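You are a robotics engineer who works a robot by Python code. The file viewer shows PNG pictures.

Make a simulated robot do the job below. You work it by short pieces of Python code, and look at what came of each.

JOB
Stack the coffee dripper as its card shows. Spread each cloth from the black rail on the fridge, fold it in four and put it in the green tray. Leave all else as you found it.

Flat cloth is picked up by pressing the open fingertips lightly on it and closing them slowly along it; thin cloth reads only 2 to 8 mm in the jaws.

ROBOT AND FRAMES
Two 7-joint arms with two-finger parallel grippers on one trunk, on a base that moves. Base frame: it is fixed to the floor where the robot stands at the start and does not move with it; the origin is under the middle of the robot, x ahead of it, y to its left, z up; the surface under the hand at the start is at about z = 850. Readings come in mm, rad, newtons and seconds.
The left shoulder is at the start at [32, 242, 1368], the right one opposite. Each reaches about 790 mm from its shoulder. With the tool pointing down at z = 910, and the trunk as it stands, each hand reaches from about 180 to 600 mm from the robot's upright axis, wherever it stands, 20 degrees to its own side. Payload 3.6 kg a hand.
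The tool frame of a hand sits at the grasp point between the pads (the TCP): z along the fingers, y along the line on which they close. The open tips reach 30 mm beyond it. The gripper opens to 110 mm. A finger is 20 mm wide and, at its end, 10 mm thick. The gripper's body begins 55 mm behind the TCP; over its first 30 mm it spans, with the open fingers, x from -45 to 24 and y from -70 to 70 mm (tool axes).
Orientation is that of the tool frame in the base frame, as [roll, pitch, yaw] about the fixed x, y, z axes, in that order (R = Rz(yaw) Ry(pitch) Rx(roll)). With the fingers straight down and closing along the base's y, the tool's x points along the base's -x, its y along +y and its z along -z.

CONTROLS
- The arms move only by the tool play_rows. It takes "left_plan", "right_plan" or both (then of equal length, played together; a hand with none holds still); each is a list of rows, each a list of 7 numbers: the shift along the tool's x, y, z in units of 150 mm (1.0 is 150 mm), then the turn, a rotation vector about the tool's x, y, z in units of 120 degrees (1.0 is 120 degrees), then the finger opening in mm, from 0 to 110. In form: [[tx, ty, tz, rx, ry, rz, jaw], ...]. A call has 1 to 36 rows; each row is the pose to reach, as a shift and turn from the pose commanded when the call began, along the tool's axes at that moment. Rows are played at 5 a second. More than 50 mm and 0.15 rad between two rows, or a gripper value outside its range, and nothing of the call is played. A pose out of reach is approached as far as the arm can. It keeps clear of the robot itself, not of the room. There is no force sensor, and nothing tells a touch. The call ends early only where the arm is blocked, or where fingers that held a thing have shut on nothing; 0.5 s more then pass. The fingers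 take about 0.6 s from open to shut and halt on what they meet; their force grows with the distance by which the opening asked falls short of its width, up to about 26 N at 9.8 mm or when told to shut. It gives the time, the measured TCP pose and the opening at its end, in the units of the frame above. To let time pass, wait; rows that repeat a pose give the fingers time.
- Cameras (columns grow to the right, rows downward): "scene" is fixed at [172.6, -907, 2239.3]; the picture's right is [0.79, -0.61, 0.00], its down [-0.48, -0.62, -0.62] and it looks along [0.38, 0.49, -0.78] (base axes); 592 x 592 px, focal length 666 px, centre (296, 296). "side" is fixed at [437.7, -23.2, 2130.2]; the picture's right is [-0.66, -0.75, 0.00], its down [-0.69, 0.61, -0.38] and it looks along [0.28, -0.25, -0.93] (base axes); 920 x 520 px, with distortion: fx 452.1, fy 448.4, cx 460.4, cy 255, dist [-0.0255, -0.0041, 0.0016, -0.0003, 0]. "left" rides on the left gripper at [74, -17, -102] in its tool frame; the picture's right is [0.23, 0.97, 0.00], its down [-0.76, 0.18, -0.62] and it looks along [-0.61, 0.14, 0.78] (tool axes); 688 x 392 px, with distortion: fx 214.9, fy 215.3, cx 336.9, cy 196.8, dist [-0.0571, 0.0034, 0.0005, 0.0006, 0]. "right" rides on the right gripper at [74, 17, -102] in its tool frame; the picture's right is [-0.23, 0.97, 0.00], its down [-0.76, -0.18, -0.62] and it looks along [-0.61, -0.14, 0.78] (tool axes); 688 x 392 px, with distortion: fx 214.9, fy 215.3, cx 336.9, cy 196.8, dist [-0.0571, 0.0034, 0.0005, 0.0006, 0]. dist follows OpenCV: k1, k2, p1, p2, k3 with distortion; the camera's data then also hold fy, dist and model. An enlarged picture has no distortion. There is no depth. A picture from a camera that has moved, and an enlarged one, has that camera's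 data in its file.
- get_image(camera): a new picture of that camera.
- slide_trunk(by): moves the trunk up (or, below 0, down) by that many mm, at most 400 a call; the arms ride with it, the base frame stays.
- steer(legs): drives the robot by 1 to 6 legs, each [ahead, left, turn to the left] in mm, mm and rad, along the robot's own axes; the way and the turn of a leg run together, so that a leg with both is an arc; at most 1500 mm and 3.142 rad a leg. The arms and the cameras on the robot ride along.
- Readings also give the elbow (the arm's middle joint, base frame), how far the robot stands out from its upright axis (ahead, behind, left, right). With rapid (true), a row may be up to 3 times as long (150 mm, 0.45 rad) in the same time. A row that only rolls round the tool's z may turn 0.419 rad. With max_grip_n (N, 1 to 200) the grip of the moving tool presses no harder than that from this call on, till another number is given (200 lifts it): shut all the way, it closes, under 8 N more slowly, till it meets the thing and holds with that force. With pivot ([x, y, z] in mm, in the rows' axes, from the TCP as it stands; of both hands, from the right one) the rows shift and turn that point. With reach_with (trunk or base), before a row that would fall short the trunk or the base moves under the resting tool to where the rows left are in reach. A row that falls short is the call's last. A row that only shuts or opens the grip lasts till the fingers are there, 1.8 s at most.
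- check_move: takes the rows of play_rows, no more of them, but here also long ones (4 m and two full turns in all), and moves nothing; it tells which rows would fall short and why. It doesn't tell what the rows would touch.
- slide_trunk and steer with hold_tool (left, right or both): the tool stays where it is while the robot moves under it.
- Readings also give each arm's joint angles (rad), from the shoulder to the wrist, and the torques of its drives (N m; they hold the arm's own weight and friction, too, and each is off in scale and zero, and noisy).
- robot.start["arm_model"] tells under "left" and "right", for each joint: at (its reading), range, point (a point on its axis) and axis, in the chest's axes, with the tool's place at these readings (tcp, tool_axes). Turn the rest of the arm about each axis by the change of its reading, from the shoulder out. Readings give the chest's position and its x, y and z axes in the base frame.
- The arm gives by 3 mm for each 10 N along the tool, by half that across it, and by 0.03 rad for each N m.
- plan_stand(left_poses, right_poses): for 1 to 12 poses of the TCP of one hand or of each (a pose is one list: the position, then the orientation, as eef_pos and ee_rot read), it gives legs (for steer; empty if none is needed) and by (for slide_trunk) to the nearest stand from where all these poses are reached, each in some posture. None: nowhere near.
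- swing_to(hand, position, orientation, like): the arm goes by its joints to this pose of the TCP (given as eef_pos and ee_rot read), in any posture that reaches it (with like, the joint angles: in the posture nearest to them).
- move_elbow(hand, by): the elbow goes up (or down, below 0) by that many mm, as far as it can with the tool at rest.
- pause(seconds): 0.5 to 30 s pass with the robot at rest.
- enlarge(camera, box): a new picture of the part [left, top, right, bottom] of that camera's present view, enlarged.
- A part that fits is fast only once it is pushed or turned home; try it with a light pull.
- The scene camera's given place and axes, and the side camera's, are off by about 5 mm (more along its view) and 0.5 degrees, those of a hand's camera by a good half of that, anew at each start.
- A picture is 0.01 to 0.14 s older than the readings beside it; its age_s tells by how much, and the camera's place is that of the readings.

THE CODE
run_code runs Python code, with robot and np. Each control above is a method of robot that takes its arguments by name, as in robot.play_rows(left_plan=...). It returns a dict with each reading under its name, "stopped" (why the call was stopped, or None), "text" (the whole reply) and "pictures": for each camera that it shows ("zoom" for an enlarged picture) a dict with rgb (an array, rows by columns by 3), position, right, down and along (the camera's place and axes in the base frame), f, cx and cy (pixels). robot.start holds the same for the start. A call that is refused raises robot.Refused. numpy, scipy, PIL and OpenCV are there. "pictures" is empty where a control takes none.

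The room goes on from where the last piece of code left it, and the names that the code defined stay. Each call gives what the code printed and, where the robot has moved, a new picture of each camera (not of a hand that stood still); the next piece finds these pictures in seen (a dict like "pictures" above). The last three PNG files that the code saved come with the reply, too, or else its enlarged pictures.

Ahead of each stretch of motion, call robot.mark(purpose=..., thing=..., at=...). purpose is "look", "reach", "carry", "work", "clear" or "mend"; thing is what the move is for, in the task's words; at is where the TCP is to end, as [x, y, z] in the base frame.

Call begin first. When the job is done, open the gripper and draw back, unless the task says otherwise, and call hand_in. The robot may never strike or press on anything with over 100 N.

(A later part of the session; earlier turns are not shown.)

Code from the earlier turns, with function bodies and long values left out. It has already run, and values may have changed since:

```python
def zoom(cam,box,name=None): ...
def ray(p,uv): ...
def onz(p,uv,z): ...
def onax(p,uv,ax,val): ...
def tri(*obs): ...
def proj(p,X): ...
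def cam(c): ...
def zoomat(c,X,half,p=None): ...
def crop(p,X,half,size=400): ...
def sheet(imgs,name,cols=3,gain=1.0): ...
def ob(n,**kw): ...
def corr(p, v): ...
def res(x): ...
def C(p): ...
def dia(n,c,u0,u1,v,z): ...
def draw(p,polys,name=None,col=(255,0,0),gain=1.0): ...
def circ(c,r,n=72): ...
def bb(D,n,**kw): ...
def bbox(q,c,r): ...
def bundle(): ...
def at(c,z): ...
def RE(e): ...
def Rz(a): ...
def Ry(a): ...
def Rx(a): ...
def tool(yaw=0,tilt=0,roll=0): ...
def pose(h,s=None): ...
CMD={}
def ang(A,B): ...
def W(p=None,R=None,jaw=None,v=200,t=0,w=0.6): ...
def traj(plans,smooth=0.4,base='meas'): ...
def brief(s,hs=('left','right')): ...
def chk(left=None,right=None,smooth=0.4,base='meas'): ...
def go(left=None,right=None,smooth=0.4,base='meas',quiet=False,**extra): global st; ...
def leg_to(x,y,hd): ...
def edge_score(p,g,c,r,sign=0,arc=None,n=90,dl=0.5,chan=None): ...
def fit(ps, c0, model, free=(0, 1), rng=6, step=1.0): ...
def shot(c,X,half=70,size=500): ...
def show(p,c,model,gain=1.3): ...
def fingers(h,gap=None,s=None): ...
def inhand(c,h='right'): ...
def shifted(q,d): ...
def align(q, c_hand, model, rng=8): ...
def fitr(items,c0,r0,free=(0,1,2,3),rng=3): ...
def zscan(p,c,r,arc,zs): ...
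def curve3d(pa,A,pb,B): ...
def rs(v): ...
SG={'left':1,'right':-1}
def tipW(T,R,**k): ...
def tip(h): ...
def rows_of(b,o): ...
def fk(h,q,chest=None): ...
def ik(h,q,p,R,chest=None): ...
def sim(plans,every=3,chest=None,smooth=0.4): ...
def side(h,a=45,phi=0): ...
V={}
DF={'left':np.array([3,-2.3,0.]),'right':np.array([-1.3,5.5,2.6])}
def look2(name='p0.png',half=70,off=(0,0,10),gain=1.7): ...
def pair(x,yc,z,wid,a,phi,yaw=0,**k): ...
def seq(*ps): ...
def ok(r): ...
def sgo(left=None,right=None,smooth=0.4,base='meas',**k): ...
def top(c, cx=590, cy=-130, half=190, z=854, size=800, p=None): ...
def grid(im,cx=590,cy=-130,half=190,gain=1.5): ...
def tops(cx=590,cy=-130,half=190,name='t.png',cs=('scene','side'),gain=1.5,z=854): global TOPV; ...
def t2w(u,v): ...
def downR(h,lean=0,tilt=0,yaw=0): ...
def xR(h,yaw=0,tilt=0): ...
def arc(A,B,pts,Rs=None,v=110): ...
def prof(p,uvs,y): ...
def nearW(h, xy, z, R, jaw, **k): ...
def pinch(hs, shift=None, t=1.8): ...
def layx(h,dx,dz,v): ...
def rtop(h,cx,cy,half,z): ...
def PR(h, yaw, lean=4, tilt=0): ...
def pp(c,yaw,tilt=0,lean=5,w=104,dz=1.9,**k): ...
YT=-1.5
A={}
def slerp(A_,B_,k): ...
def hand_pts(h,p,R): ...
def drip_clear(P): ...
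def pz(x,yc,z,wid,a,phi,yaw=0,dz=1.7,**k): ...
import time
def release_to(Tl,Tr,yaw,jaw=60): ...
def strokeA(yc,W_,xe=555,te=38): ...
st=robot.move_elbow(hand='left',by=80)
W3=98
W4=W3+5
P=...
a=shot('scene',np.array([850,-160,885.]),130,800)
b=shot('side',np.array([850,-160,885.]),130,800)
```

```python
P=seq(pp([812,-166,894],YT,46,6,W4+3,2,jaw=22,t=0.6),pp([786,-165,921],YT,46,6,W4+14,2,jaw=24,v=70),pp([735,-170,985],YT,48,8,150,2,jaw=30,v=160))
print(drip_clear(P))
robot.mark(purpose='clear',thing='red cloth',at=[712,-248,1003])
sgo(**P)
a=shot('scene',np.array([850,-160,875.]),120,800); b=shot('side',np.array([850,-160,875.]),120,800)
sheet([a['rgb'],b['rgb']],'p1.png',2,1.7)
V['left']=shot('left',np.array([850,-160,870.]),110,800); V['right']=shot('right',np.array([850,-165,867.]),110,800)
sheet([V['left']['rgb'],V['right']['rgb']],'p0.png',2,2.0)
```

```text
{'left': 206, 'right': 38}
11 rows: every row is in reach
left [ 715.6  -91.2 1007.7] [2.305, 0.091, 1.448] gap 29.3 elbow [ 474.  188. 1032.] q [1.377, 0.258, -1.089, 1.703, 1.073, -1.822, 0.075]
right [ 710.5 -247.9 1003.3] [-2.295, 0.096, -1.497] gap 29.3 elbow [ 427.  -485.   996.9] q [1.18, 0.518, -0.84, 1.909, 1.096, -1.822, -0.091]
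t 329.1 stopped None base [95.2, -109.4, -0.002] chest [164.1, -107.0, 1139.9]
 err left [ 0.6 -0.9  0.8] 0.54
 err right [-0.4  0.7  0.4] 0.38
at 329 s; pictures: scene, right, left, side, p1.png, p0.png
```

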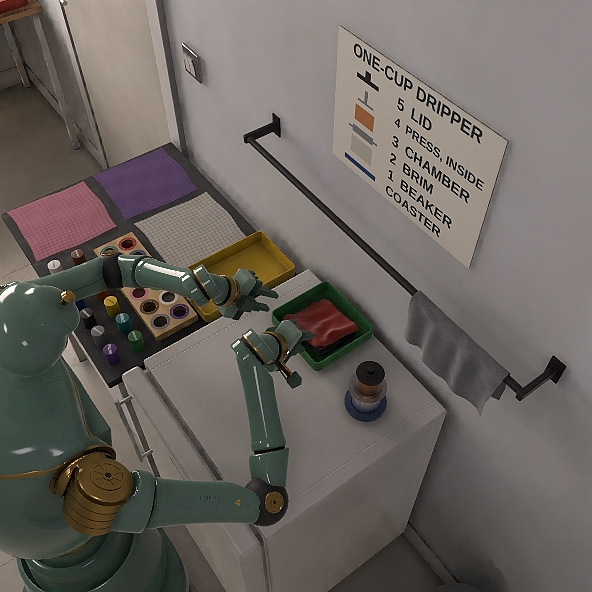

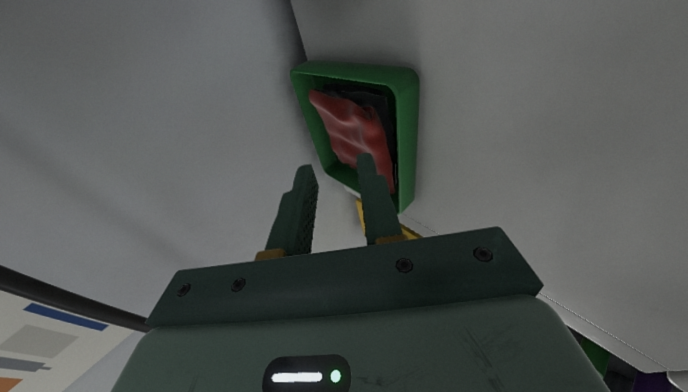

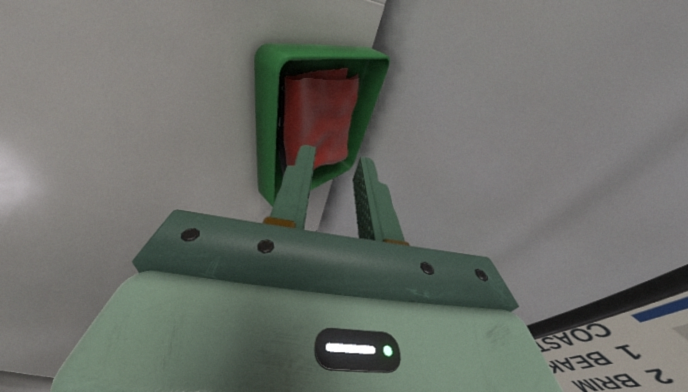

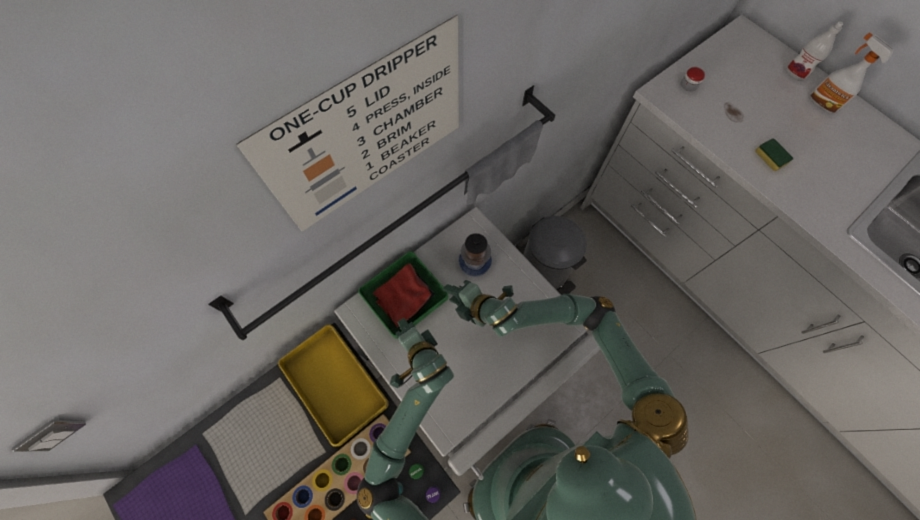

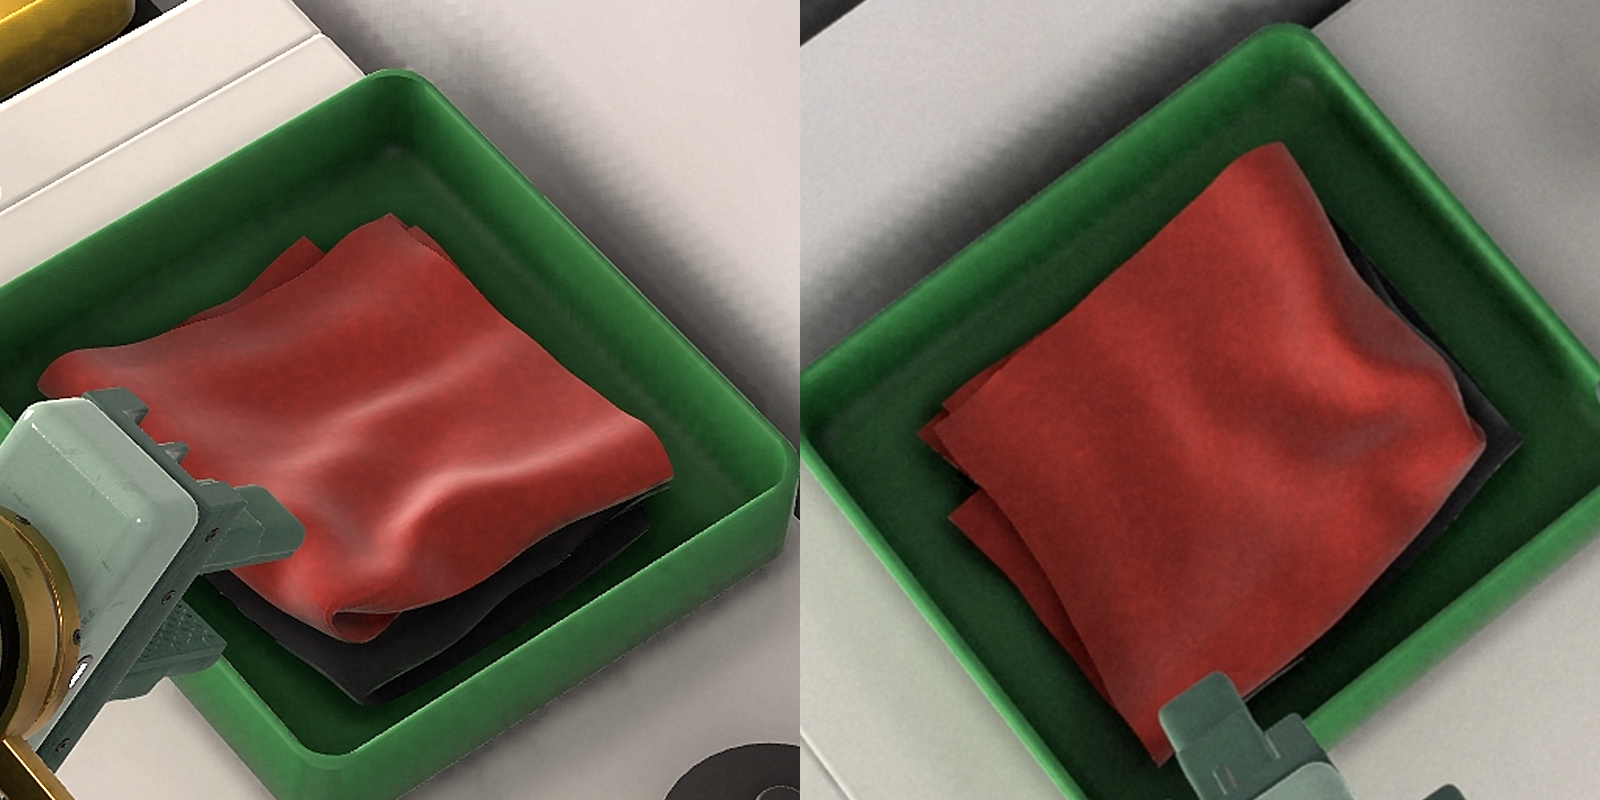

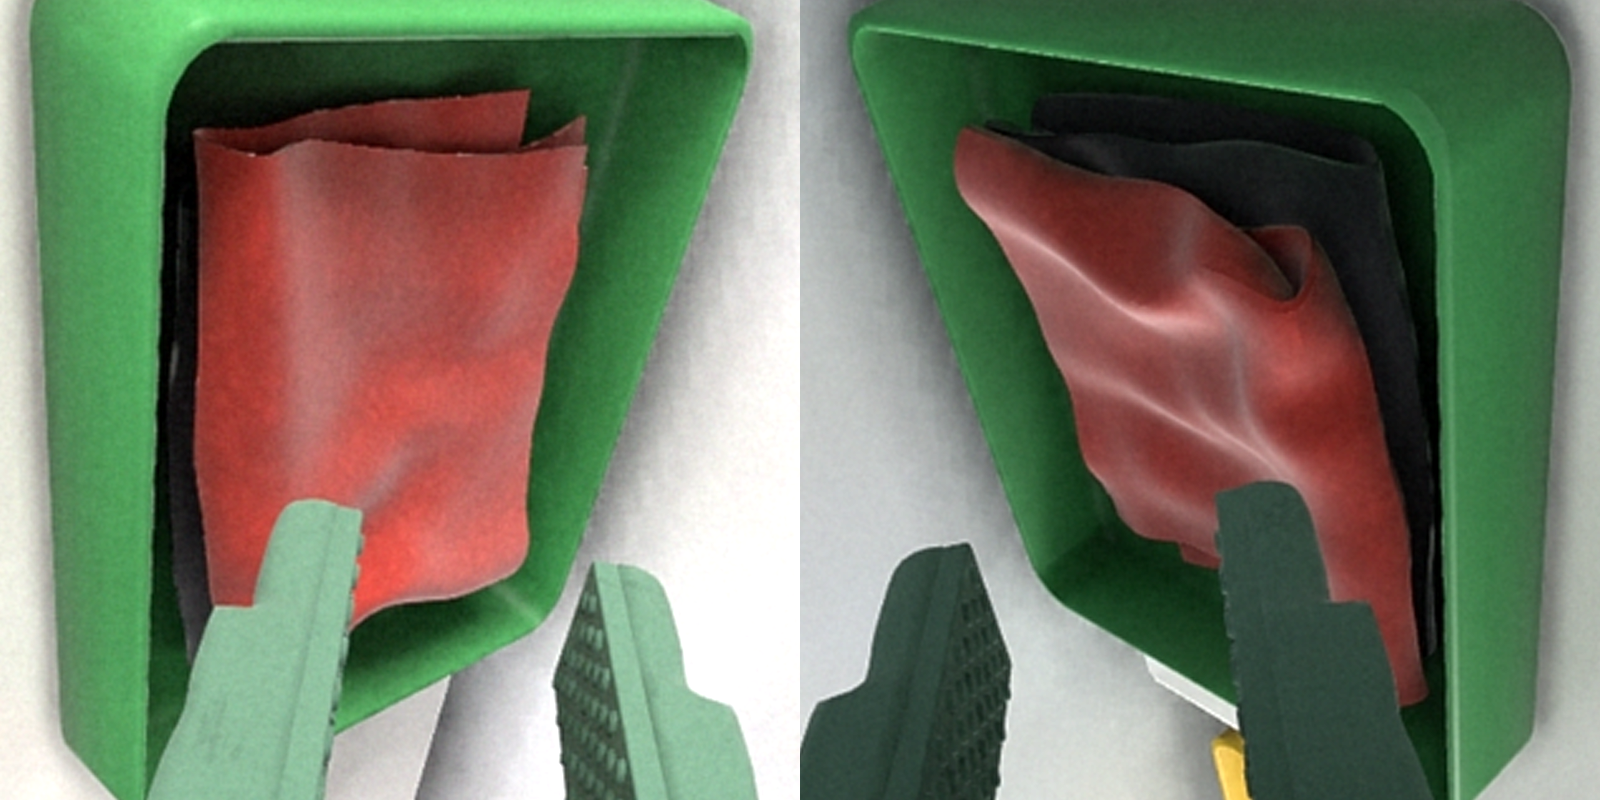

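```python
Lf=shifted(V['left'],-DF['left']); Rf=shifted(V['right'],-DF['right'])
print('loop top',tri((a,(328,615)),(Rf,(497,300))))
print('loop bottom',tri((a,(372,641)),(Rf,(505,228))))
print('bump',tri((a,(425,490)),(Rf,(370,318))))
print('TL',tri((a,(304,236)),(b,(148,518)),(Lf,(528,90))))
print('BL',tri((a,(390,213)),(b,(118,435)),(Lf,(583,116))))
print('BR',tri((a,(417,226)),(b,(143,402)),(Lf,(586,166))))
print('TR',tri((b,(140,418)),(Lf,(585,146))))
XL=np.array([858,-412,1110.]); XR=np.array([848,-636,1105.])
for c in ('scene','side'):
    A[c,'L']=shot(c,XL,80,700); A[c,'R']=shot(c,XR,80,700)
sheet([A['scene','L']['rgb'],A['side','L']['rgb'],A['scene','R']['rgb'],A['side','R']['rgb']],'p0.png',2,1.7)
print(st['stands out'],st['robot x, y, heading'])
```

```text
loop top (array([ 795.1, -209.6,  881.3]), array([1.7, 1.7]))
loop bottom (array([ 807.2, -215.4,  863.6]), array([1.5, 1.5]))
bump (array([ 851.8, -187.2,  869.8]), array([2.2, 2.2]))
TL (array([885.2, -86.3, 867.9]), array([0.1, 1.3, 1.2]))
BL (array([912.6, -95.3, 866.5]), array([0.2, 0.8, 1. ]))
BR (array([ 914.1, -106.7,  870.5]), array([0.2, 0.7, 0.6]))
TR (array([ 911.6, -102.3,  869.7]), array([0.2, 0.2]))
[660.0, 320.0, 360.0, 450.0] [95.2, -109.4, -0.002]
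at 329 s; pictures: p0.png
```

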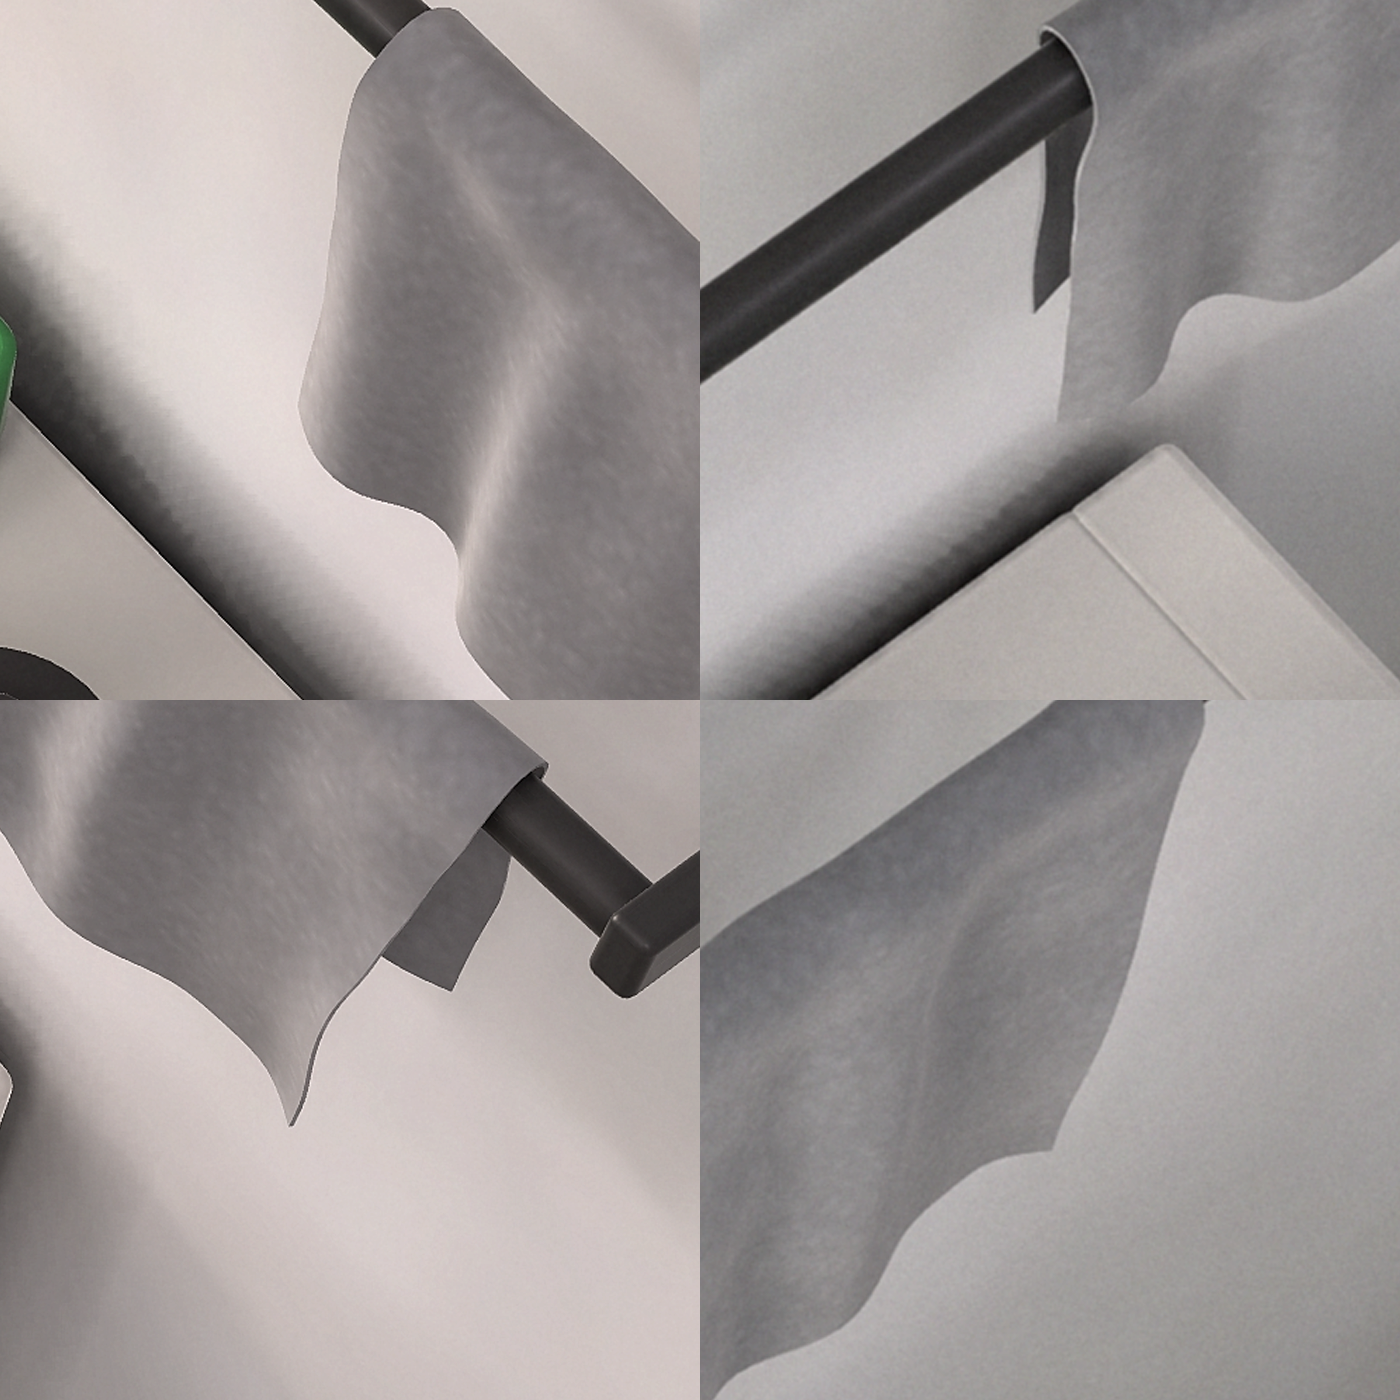

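```python
print('L',tri((A['scene','L'],(299,405)),(A['side','L'],(358,421))))
print('R',tri((A['scene','R'],(292,427)),(A['side','R'],(353,450))))
for x in (862,870,878): print('rearL',onax(A['side','L'],(333,313),0,x),'rearR',onax(A['scene','R'],(453,291),0,x))
print('hem L'); curve3d(A['side','L'],[(410,414),(455,385),(478,330),(510,297),(600,300)],A['scene','L'],[(299,405),(310,450),(345,487),(400,504),(440,525),(460,570),(458,630),(500,690)])
print('hem R'); curve3d(A['side','R'],[(300,458),(250,485),(205,535),(160,612)],A['scene','R'],[(292,427),(270,370),(230,320),(160,275),(70,230),(30,180),(0,130)])
RG={'left':side('left',42,20),'right':side('right',42,17)}
TG={'left':np.array([860,-432,1106.]),'right':np.array([850,-622,1094.])}
DB=np.array([-6,-200,0])
PG={h:TG[h]-70*RG[h][:,2]-DB-[45,0,0] for h in SG}; print(PG)
P={'left':[tipW([738,-125,1060],slerp(pose('left')[1],RG['left'],0.45),jaw=45,w=0.7),tipW(PG['left'],RG['left'],jaw=52,w=0.7)],
   'right':[tipW([722,-300,1085],slerp(pose('right')[1],RG['right'],0.45),jaw=45,w=0.7),tipW(PG['right'],RG['right'],jaw=52,w=0.7)]}
print(drip_clear(P)); r=chk(**P); sim(P,every=20)
```

```text
L (array([ 855.6, -410.8, 1100.7]), array([0.1, 0.1]))
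R (array([ 843.2, -636.7, 1086.4]), array([0.3, 0.3]))
rearL [ 862.  -408.5 1144.7] rearR [ 862.  -650.2 1147.2]
rearL [ 870.  -415.9 1126. ] rearR [ 870.  -647.2 1134.5]
rearL [ 878.  -423.2 1107.3] rearR [ 878.  -644.2 1121.8]
hem L
(410, 414) [313.5 453.7] [ 849.8 -421.9 1098.7] 0.0
(455, 385) [343.8 485.8] [ 847.4 -433.7 1101.4] 0.0
(478, 330) [409.2 508.8] [ 854.5 -447.5 1101.5] 0.0
(510, 297) [440.1 525.2] [ 854.  -456.9 1106.4] 0.05
(600, 300) [366.3 493.6] [ 825.  -455.7 1143.5] 0.04
hem R
(300, 458) [242.6 335.7] [ 843.7 -617.2 1101.3] 0.0
(250, 485) [277.4 389.3] [ 859.9 -623.2 1066.4] 0.01
(205, 535) [167.7 280. ] [ 848.2 -593.2 1089.1] 0.03
(160, 612) [ 74.2 232.1] [ 840.3 -570.7 1089.4] 0.01
{'left': array([ 772.1, -185.2, 1123.8]), 'right': array([ 761.3, -468.8, 1109.2])}
{'left': 205, 'right': 91}
13 rows: every row is in reach
l 0 [ 716.  -92. 1011.] q 1.38 0.26 -1.07 1.70 1.08 -1.81 0.09 el [ 474.  188. 1032.] wr [ 578.  -60. 1138.] 
l 12 [ 751. -165. 1131.] q 1.23 0.02 -0.60 1.55 0.93 -1.20 0.69 el [464. 125. 997.] wr [ 618.  -38. 1180.] 
r 0 [ 710. -251. 1009.] q 1.18 0.53 -0.82 1.91 1.12 -1.81 -0.08 el [ 426. -489.  998.] wr [ 570. -277. 1134.] 
r 12 [ 740. -489. 1116.] q 1.01 0.78 -0.06 1.38 2.05 -1.40 -0.13 el [ 363. -568. 1005.] wr [ 605. -616. 1157.] 
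at 329 s; pictures: scene, side
```

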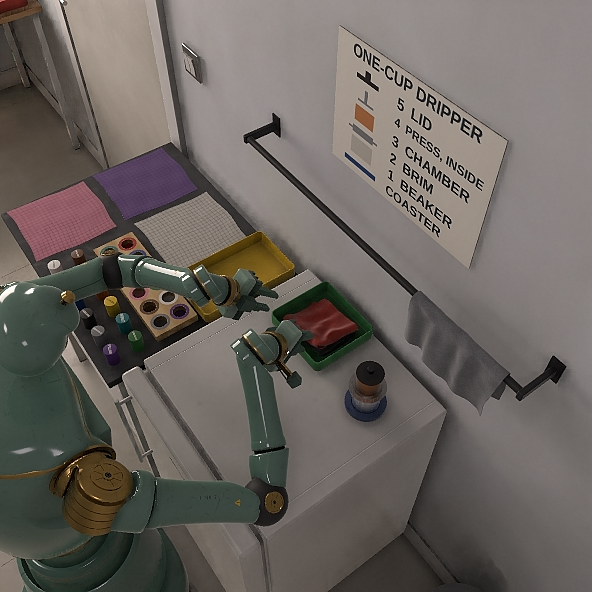

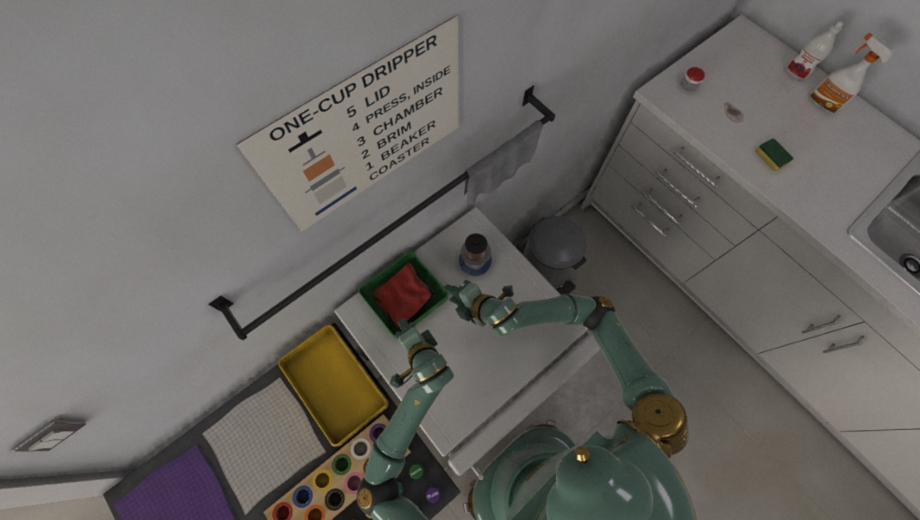

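```python
pd=C(dict(cam('side'),cam='side'))
print('counter front',onz(pd,(637,96),900),onz(pd,(850,290),900))
robot.mark(purpose='reach',thing='grey cloth',at=[829,-641,1100])
go(**P)
st=robot.steer(legs=[leg_to(89,-309,-0.002)]); CMD.clear(); brief(st); print(st['text'][:300])
V['left']=shot('left',np.array([853,-412,1110.]),70,800); V['right']=shot('right',np.array([846,-640,1100.]),70,800)
sheet([V['left']['rgb'],V['right']['rgb']],'p0.png',2,1.7)
```

```text
counter front [  862.1 -1224.3   900. ] [  -20.4 -1133.2   900. ]
left [ 750.8 -165.  1131.5] [-2.407, 1.224, -3.14] gap 52.3 elbow [464.2 126.1 997.1] q [1.227, 0.03, -0.607, 1.555, 0.932, -1.201, 0.689]
right [ 740.7 -489.1 1116.4] [2.395, 1.269, 3.131] gap 52.3 elbow [ 362.8 -569.9 1007.8] q [1.018, 0.792, -0.079, 1.37, 2.066, -1.395, -0.133]
t 332.2 stopped None base [95.2, -109.4, -0.002] chest [164.1, -107.1, 1140.0]
 err left [-0.4  0.1  0.1] 0.13
 err right [ 0.8 -0.2  0.7] 0.39
left [ 744.8 -362.8 1131.5] [-2.408, 1.223, -3.14] gap 52.3 elbow [458. -72. 997.] q [1.227, 0.03, -0.609, 1.555, 0.932, -1.201, 0.689]
right [ 735.4 -687.1 1116.2] [2.398, 1.269, 3.137] gap 52.3 elbow [ 357.9 -767.9 1008. ] q [1.018, 0.792, -0.079, 1.368, 2.066, -1.395, -0.134]
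t 334.5 stopped None base [87.0, -306.2, -0.004] chest [158.1, -305.7, 1139.9]
time_s: 334.5
left_eef_pos: [744.8, -362.8, 1131.5]
left_ee_rot: [-2.408, 1.223, -3.14]
left_finger_gap: 52.3
left_joint angles: [1.227, 0.03, -0.609, 1.555, 0.932, -1.201, 0.689]
left_joint torques: [16.19, -1.77, 2.39, 5.77, -0.39, 0.83, -0.13]
left_elbow: [458.0, -72.0, 997.0]
right_eef_pos: [735
at 334 s; pictures: scene, right, left, side, p0.png
```

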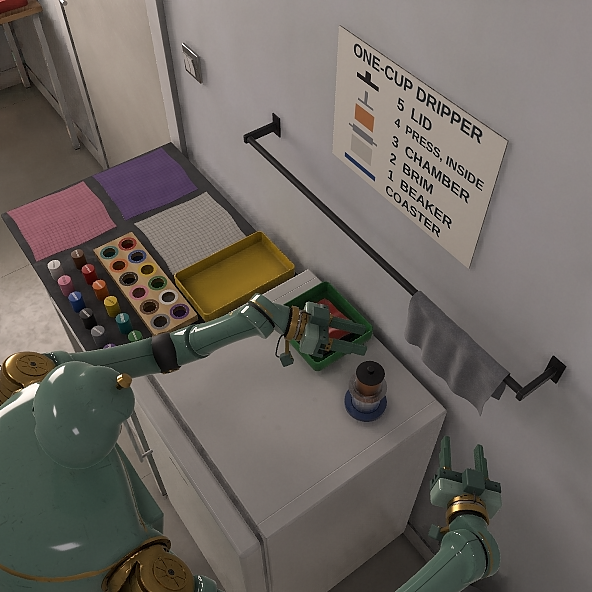

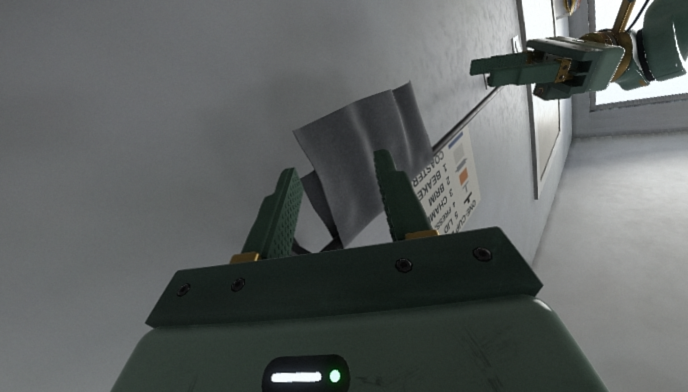

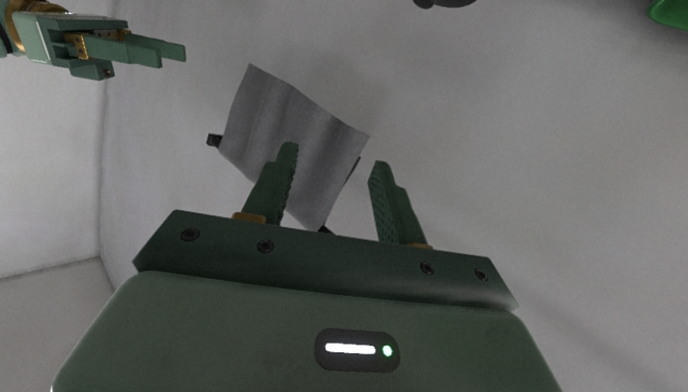

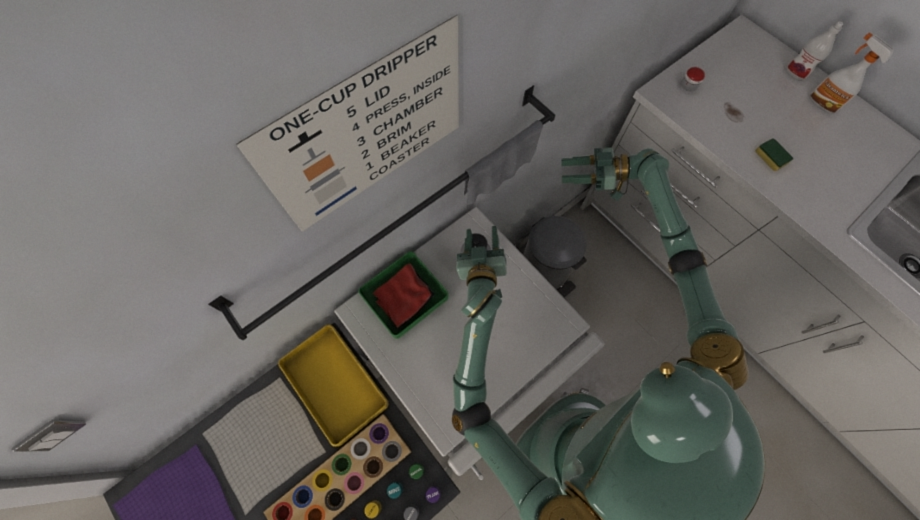

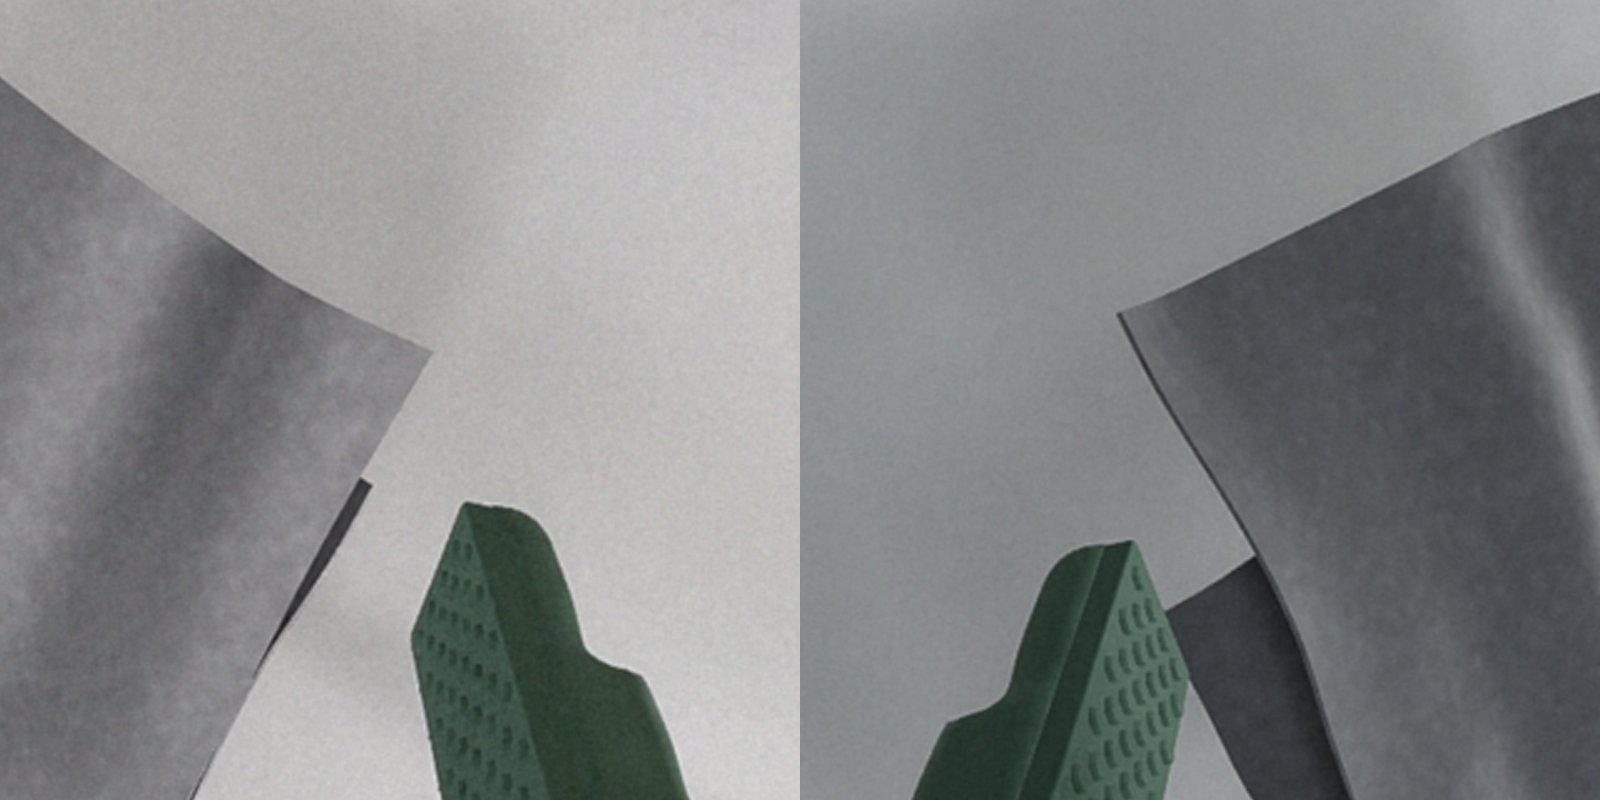

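```python
print(pose('left')[0],pose('right')[0])
pL=tri((V['left'],(434,351)),(shifted(A['scene','L'],DF['left']),(299,405)),(shifted(A['side','L'],DF['left']),(358,421)))
pR=tri((V['right'],(318,314)),(shifted(A['scene','R'],DF['right']),(292,427)),(shifted(A['side','R'],DF['right']),(353,450)))
print(pL,pR)
sheet([V['left']['rgb'],V['right']['rgb']],'a.png',2) if isinstance(V['left'],dict) else print(type(V['left']))
```

```text
[ 744.8 -362.8 1131.5] [ 735.4 -687.1 1116.2]
(array([ 853.1, -408.8, 1099.1]), array([0.8, 0.9, 0.4])) (array([ 846.8, -643.2, 1078.3]), array([1.5, 2.3, 2. ]))
at 334 s; pictures: a.png
```

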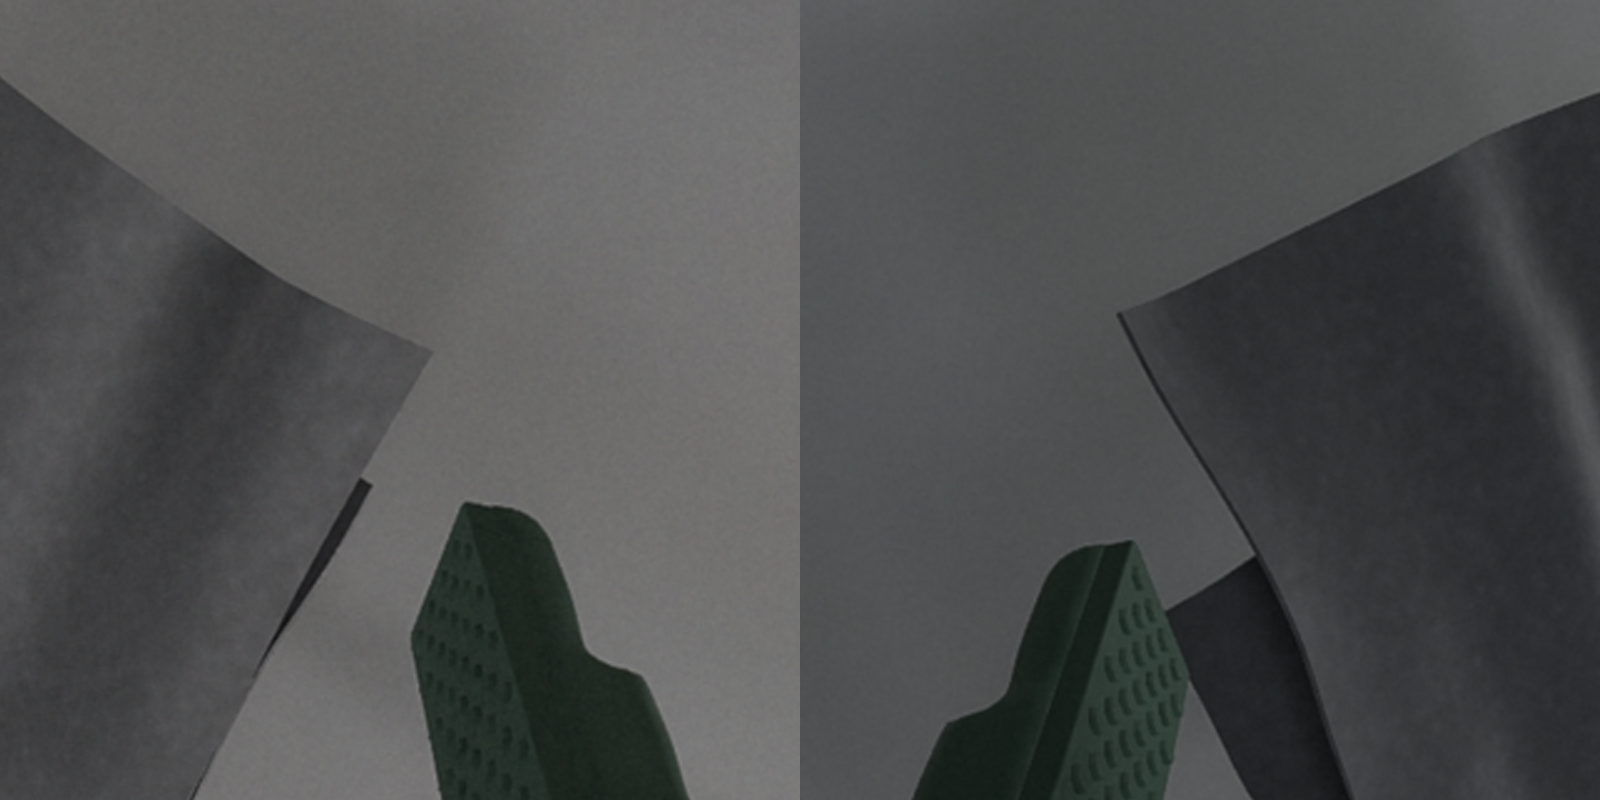

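```python
from PIL import Image
a=robot.get_image(camera='scene'); b=robot.get_image(camera='side')
Image.fromarray(a['pictures']['scene']['rgb']).save('s1.png'); Image.fromarray(b['pictures']['side']['rgb']).save('s2.png')
pLr=tri((V['left'],(372,485)),(shifted(A['side','L'],DF['left']),(333,313)));print(pLr)
```

```text
(array([ 867.1, -414.1, 1125.4]), array([0.4, 0.4]))
at 334 s; pictures: s1.png, s2.png
```

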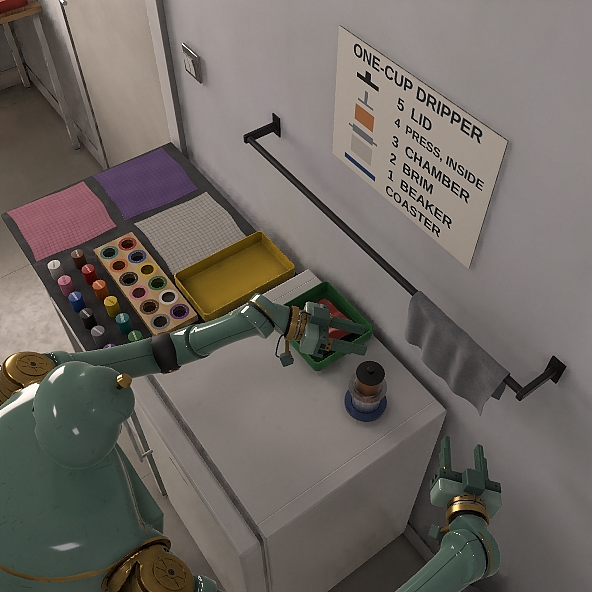

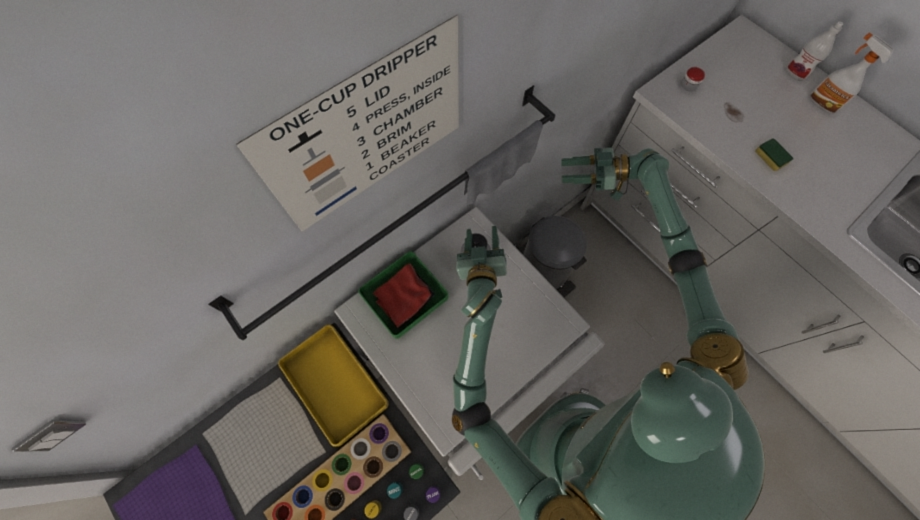

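```python
TG={'left':np.array([857.5,-430,1105.]),'right':np.array([851.5,-622.5,1085.])}
P={h:[tipW(TG[h]-45*RG[h][:,2],RG[h],jaw=47,v=140),tipW(TG[h],RG[h],v=70)] for h in SG}
print(drip_clear(P))
robot.mark(purpose='reach',thing='grey cloth',at=[float(a) for a in P['left'][-1]['p']])
sgo(**P)
look2('p0.png',70,(0,0,5),1.9)
```

```text
{'left': 58, 'right': 195}
8 rows: every row is in reach
left [ 837.  -409.2 1113.1] [-2.41, 1.222, 3.138] gap 46.3 elbow [ 475.2 -133.  1065.9] q [1.456, -0.166, -0.621, 0.853, 1.002, -0.803, 0.264]
right [ 830.5 -642.6 1091.3] [2.402, 1.271, 3.133] gap 46.3 elbow [ 430.  -703.  1036.9] q [1.286, 0.538, -0.192, 0.92, 1.906, -1.34, -0.374]
t 336.7 stopped None base [87.0, -306.1, -0.004] chest [158.2, -305.8, 1139.9]
 err left [0.4 0.7 0.5] 0.13
 err right [ 0.3 -0.  -0.2] 0.25
at 337 s; pictures: scene, right, left, side, p0.png
```

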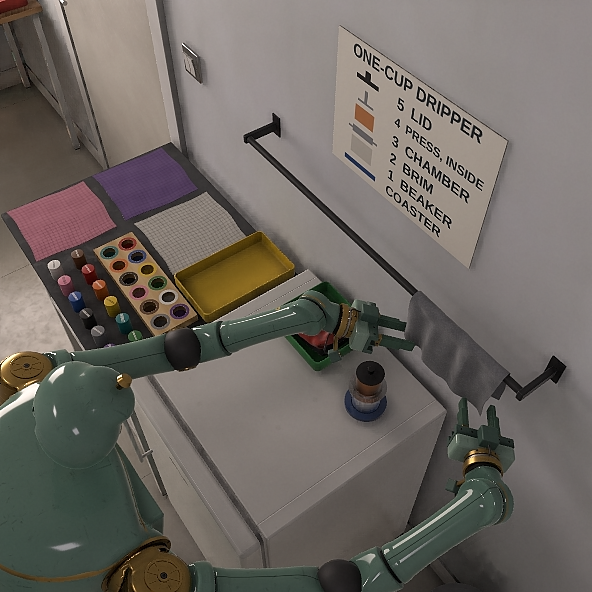

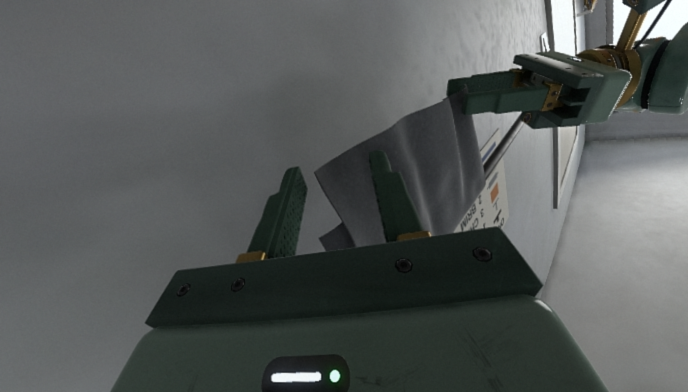

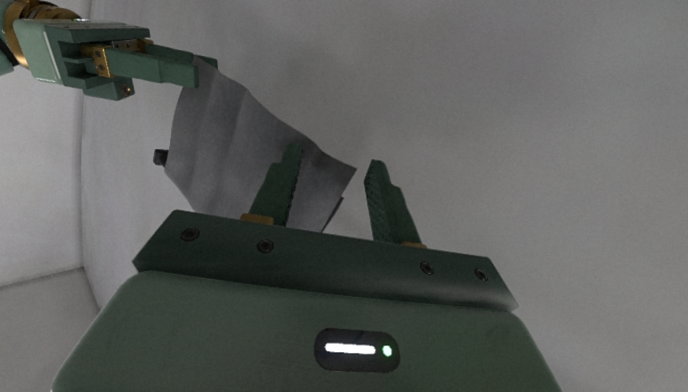

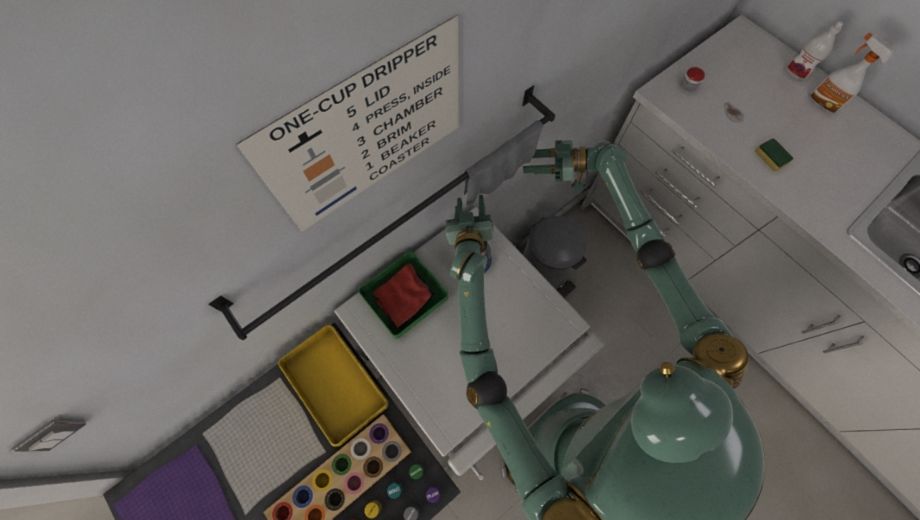

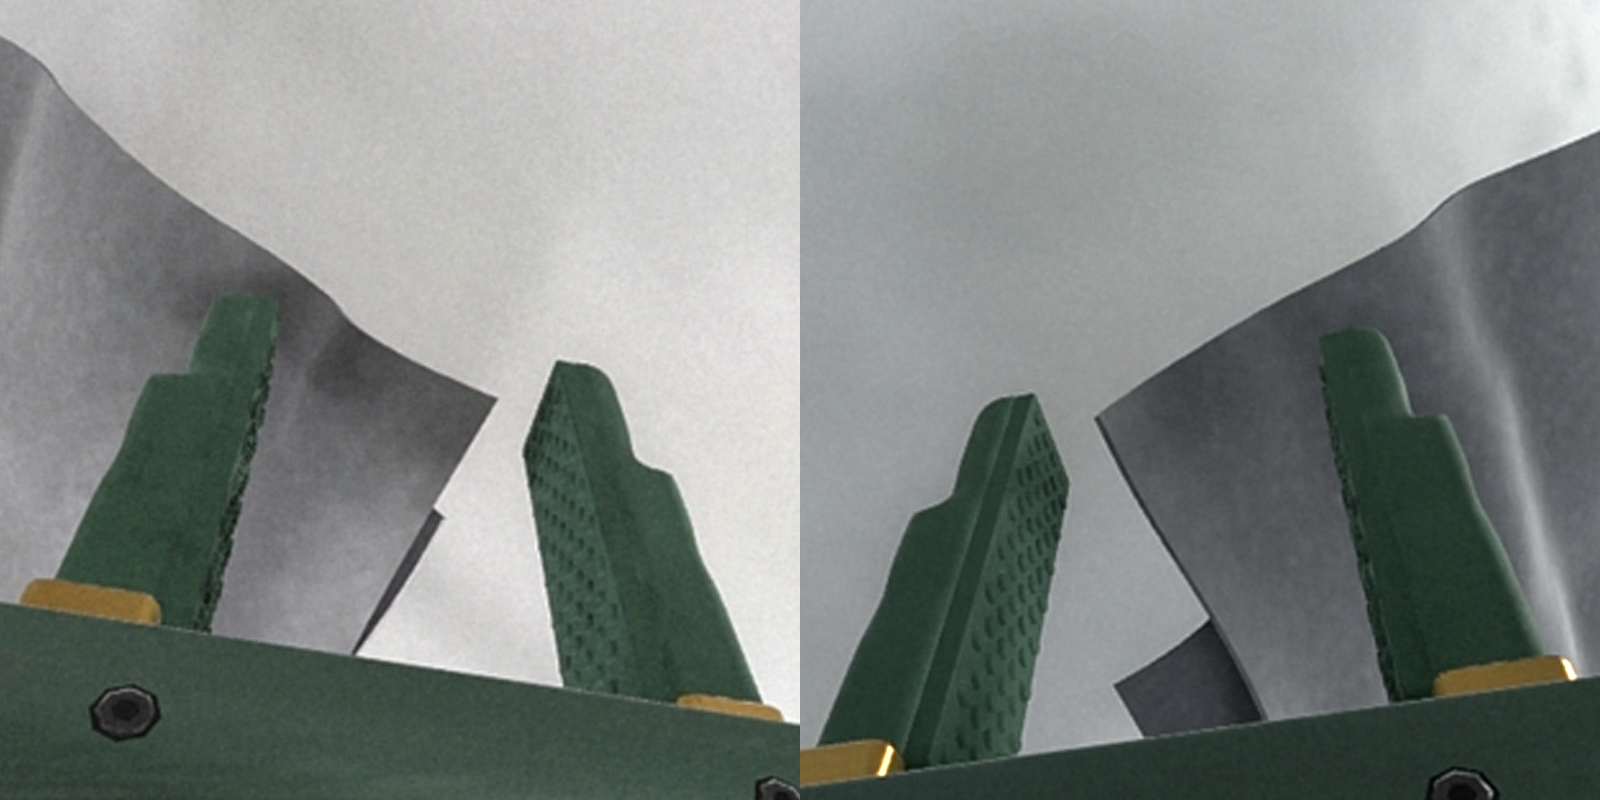

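```python
pL2=tri((V['left'],(497,399)),(shifted(A['scene','L'],DF['left']),(299,405)),(shifted(A['side','L'],DF['left']),(358,421)))
pR2=tri((V['right'],(296,416)),(shifted(A['scene','R'],DF['right']),(292,427)),(shifted(A['side','R'],DF['right']),(353,450)))
good=True
for h,q in (('left',pL2),('right',pR2)):
    p,R=pose(h); t=R.T@(q[0]-p); print(h,q,'tool',t)
    good&=(abs(t[1])<21 and 0<t[2]<22 and -2<t[0]<16)
if good:
    robot.mark(purpose='work',thing='grey cloth',at=[float(a) for a in pose('left')[0]])
    go(**{h:[W(CMD[h][0],jaw=0,t=0.8)] for h in SG},smooth=0,base='cmd')
    look2('p0.png',70,(0,0,5),1.9)
```

```text
left (array([ 853.2, -409.2, 1098.7]), array([1.5, 1.5, 0.3])) tool [ 8.  13.5 15. ]
right (array([ 847. , -642.4, 1077.6]), array([2.3, 1.9, 3. ])) tool [  8.2 -13.1  14.8]
left [ 836.7 -409.3 1112.7] [-2.397, 1.225, -3.131] gap 2.2 elbow [ 474. -132. 1065.] q [1.45, -0.166, -0.621, 0.86, 1.0, -0.796, 0.264]
right [ 830.5 -642.5 1090.9] [2.41, 1.271, 3.142] gap 2.2 elbow [ 430.  -703.  1036.9] q [1.285, 0.538, -0.192, 0.922, 1.904, -1.34, -0.375]
t 343.8 stopped None base [87.0, -306.1, -0.004] chest [158.2, -305.8, 1139.9]
 err left [0.1 0.6 0.1] 0.29
 err right [ 0.3  0.1 -0.6] 0.19
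at 344 s; pictures: scene, right, left, side, p0.png
```

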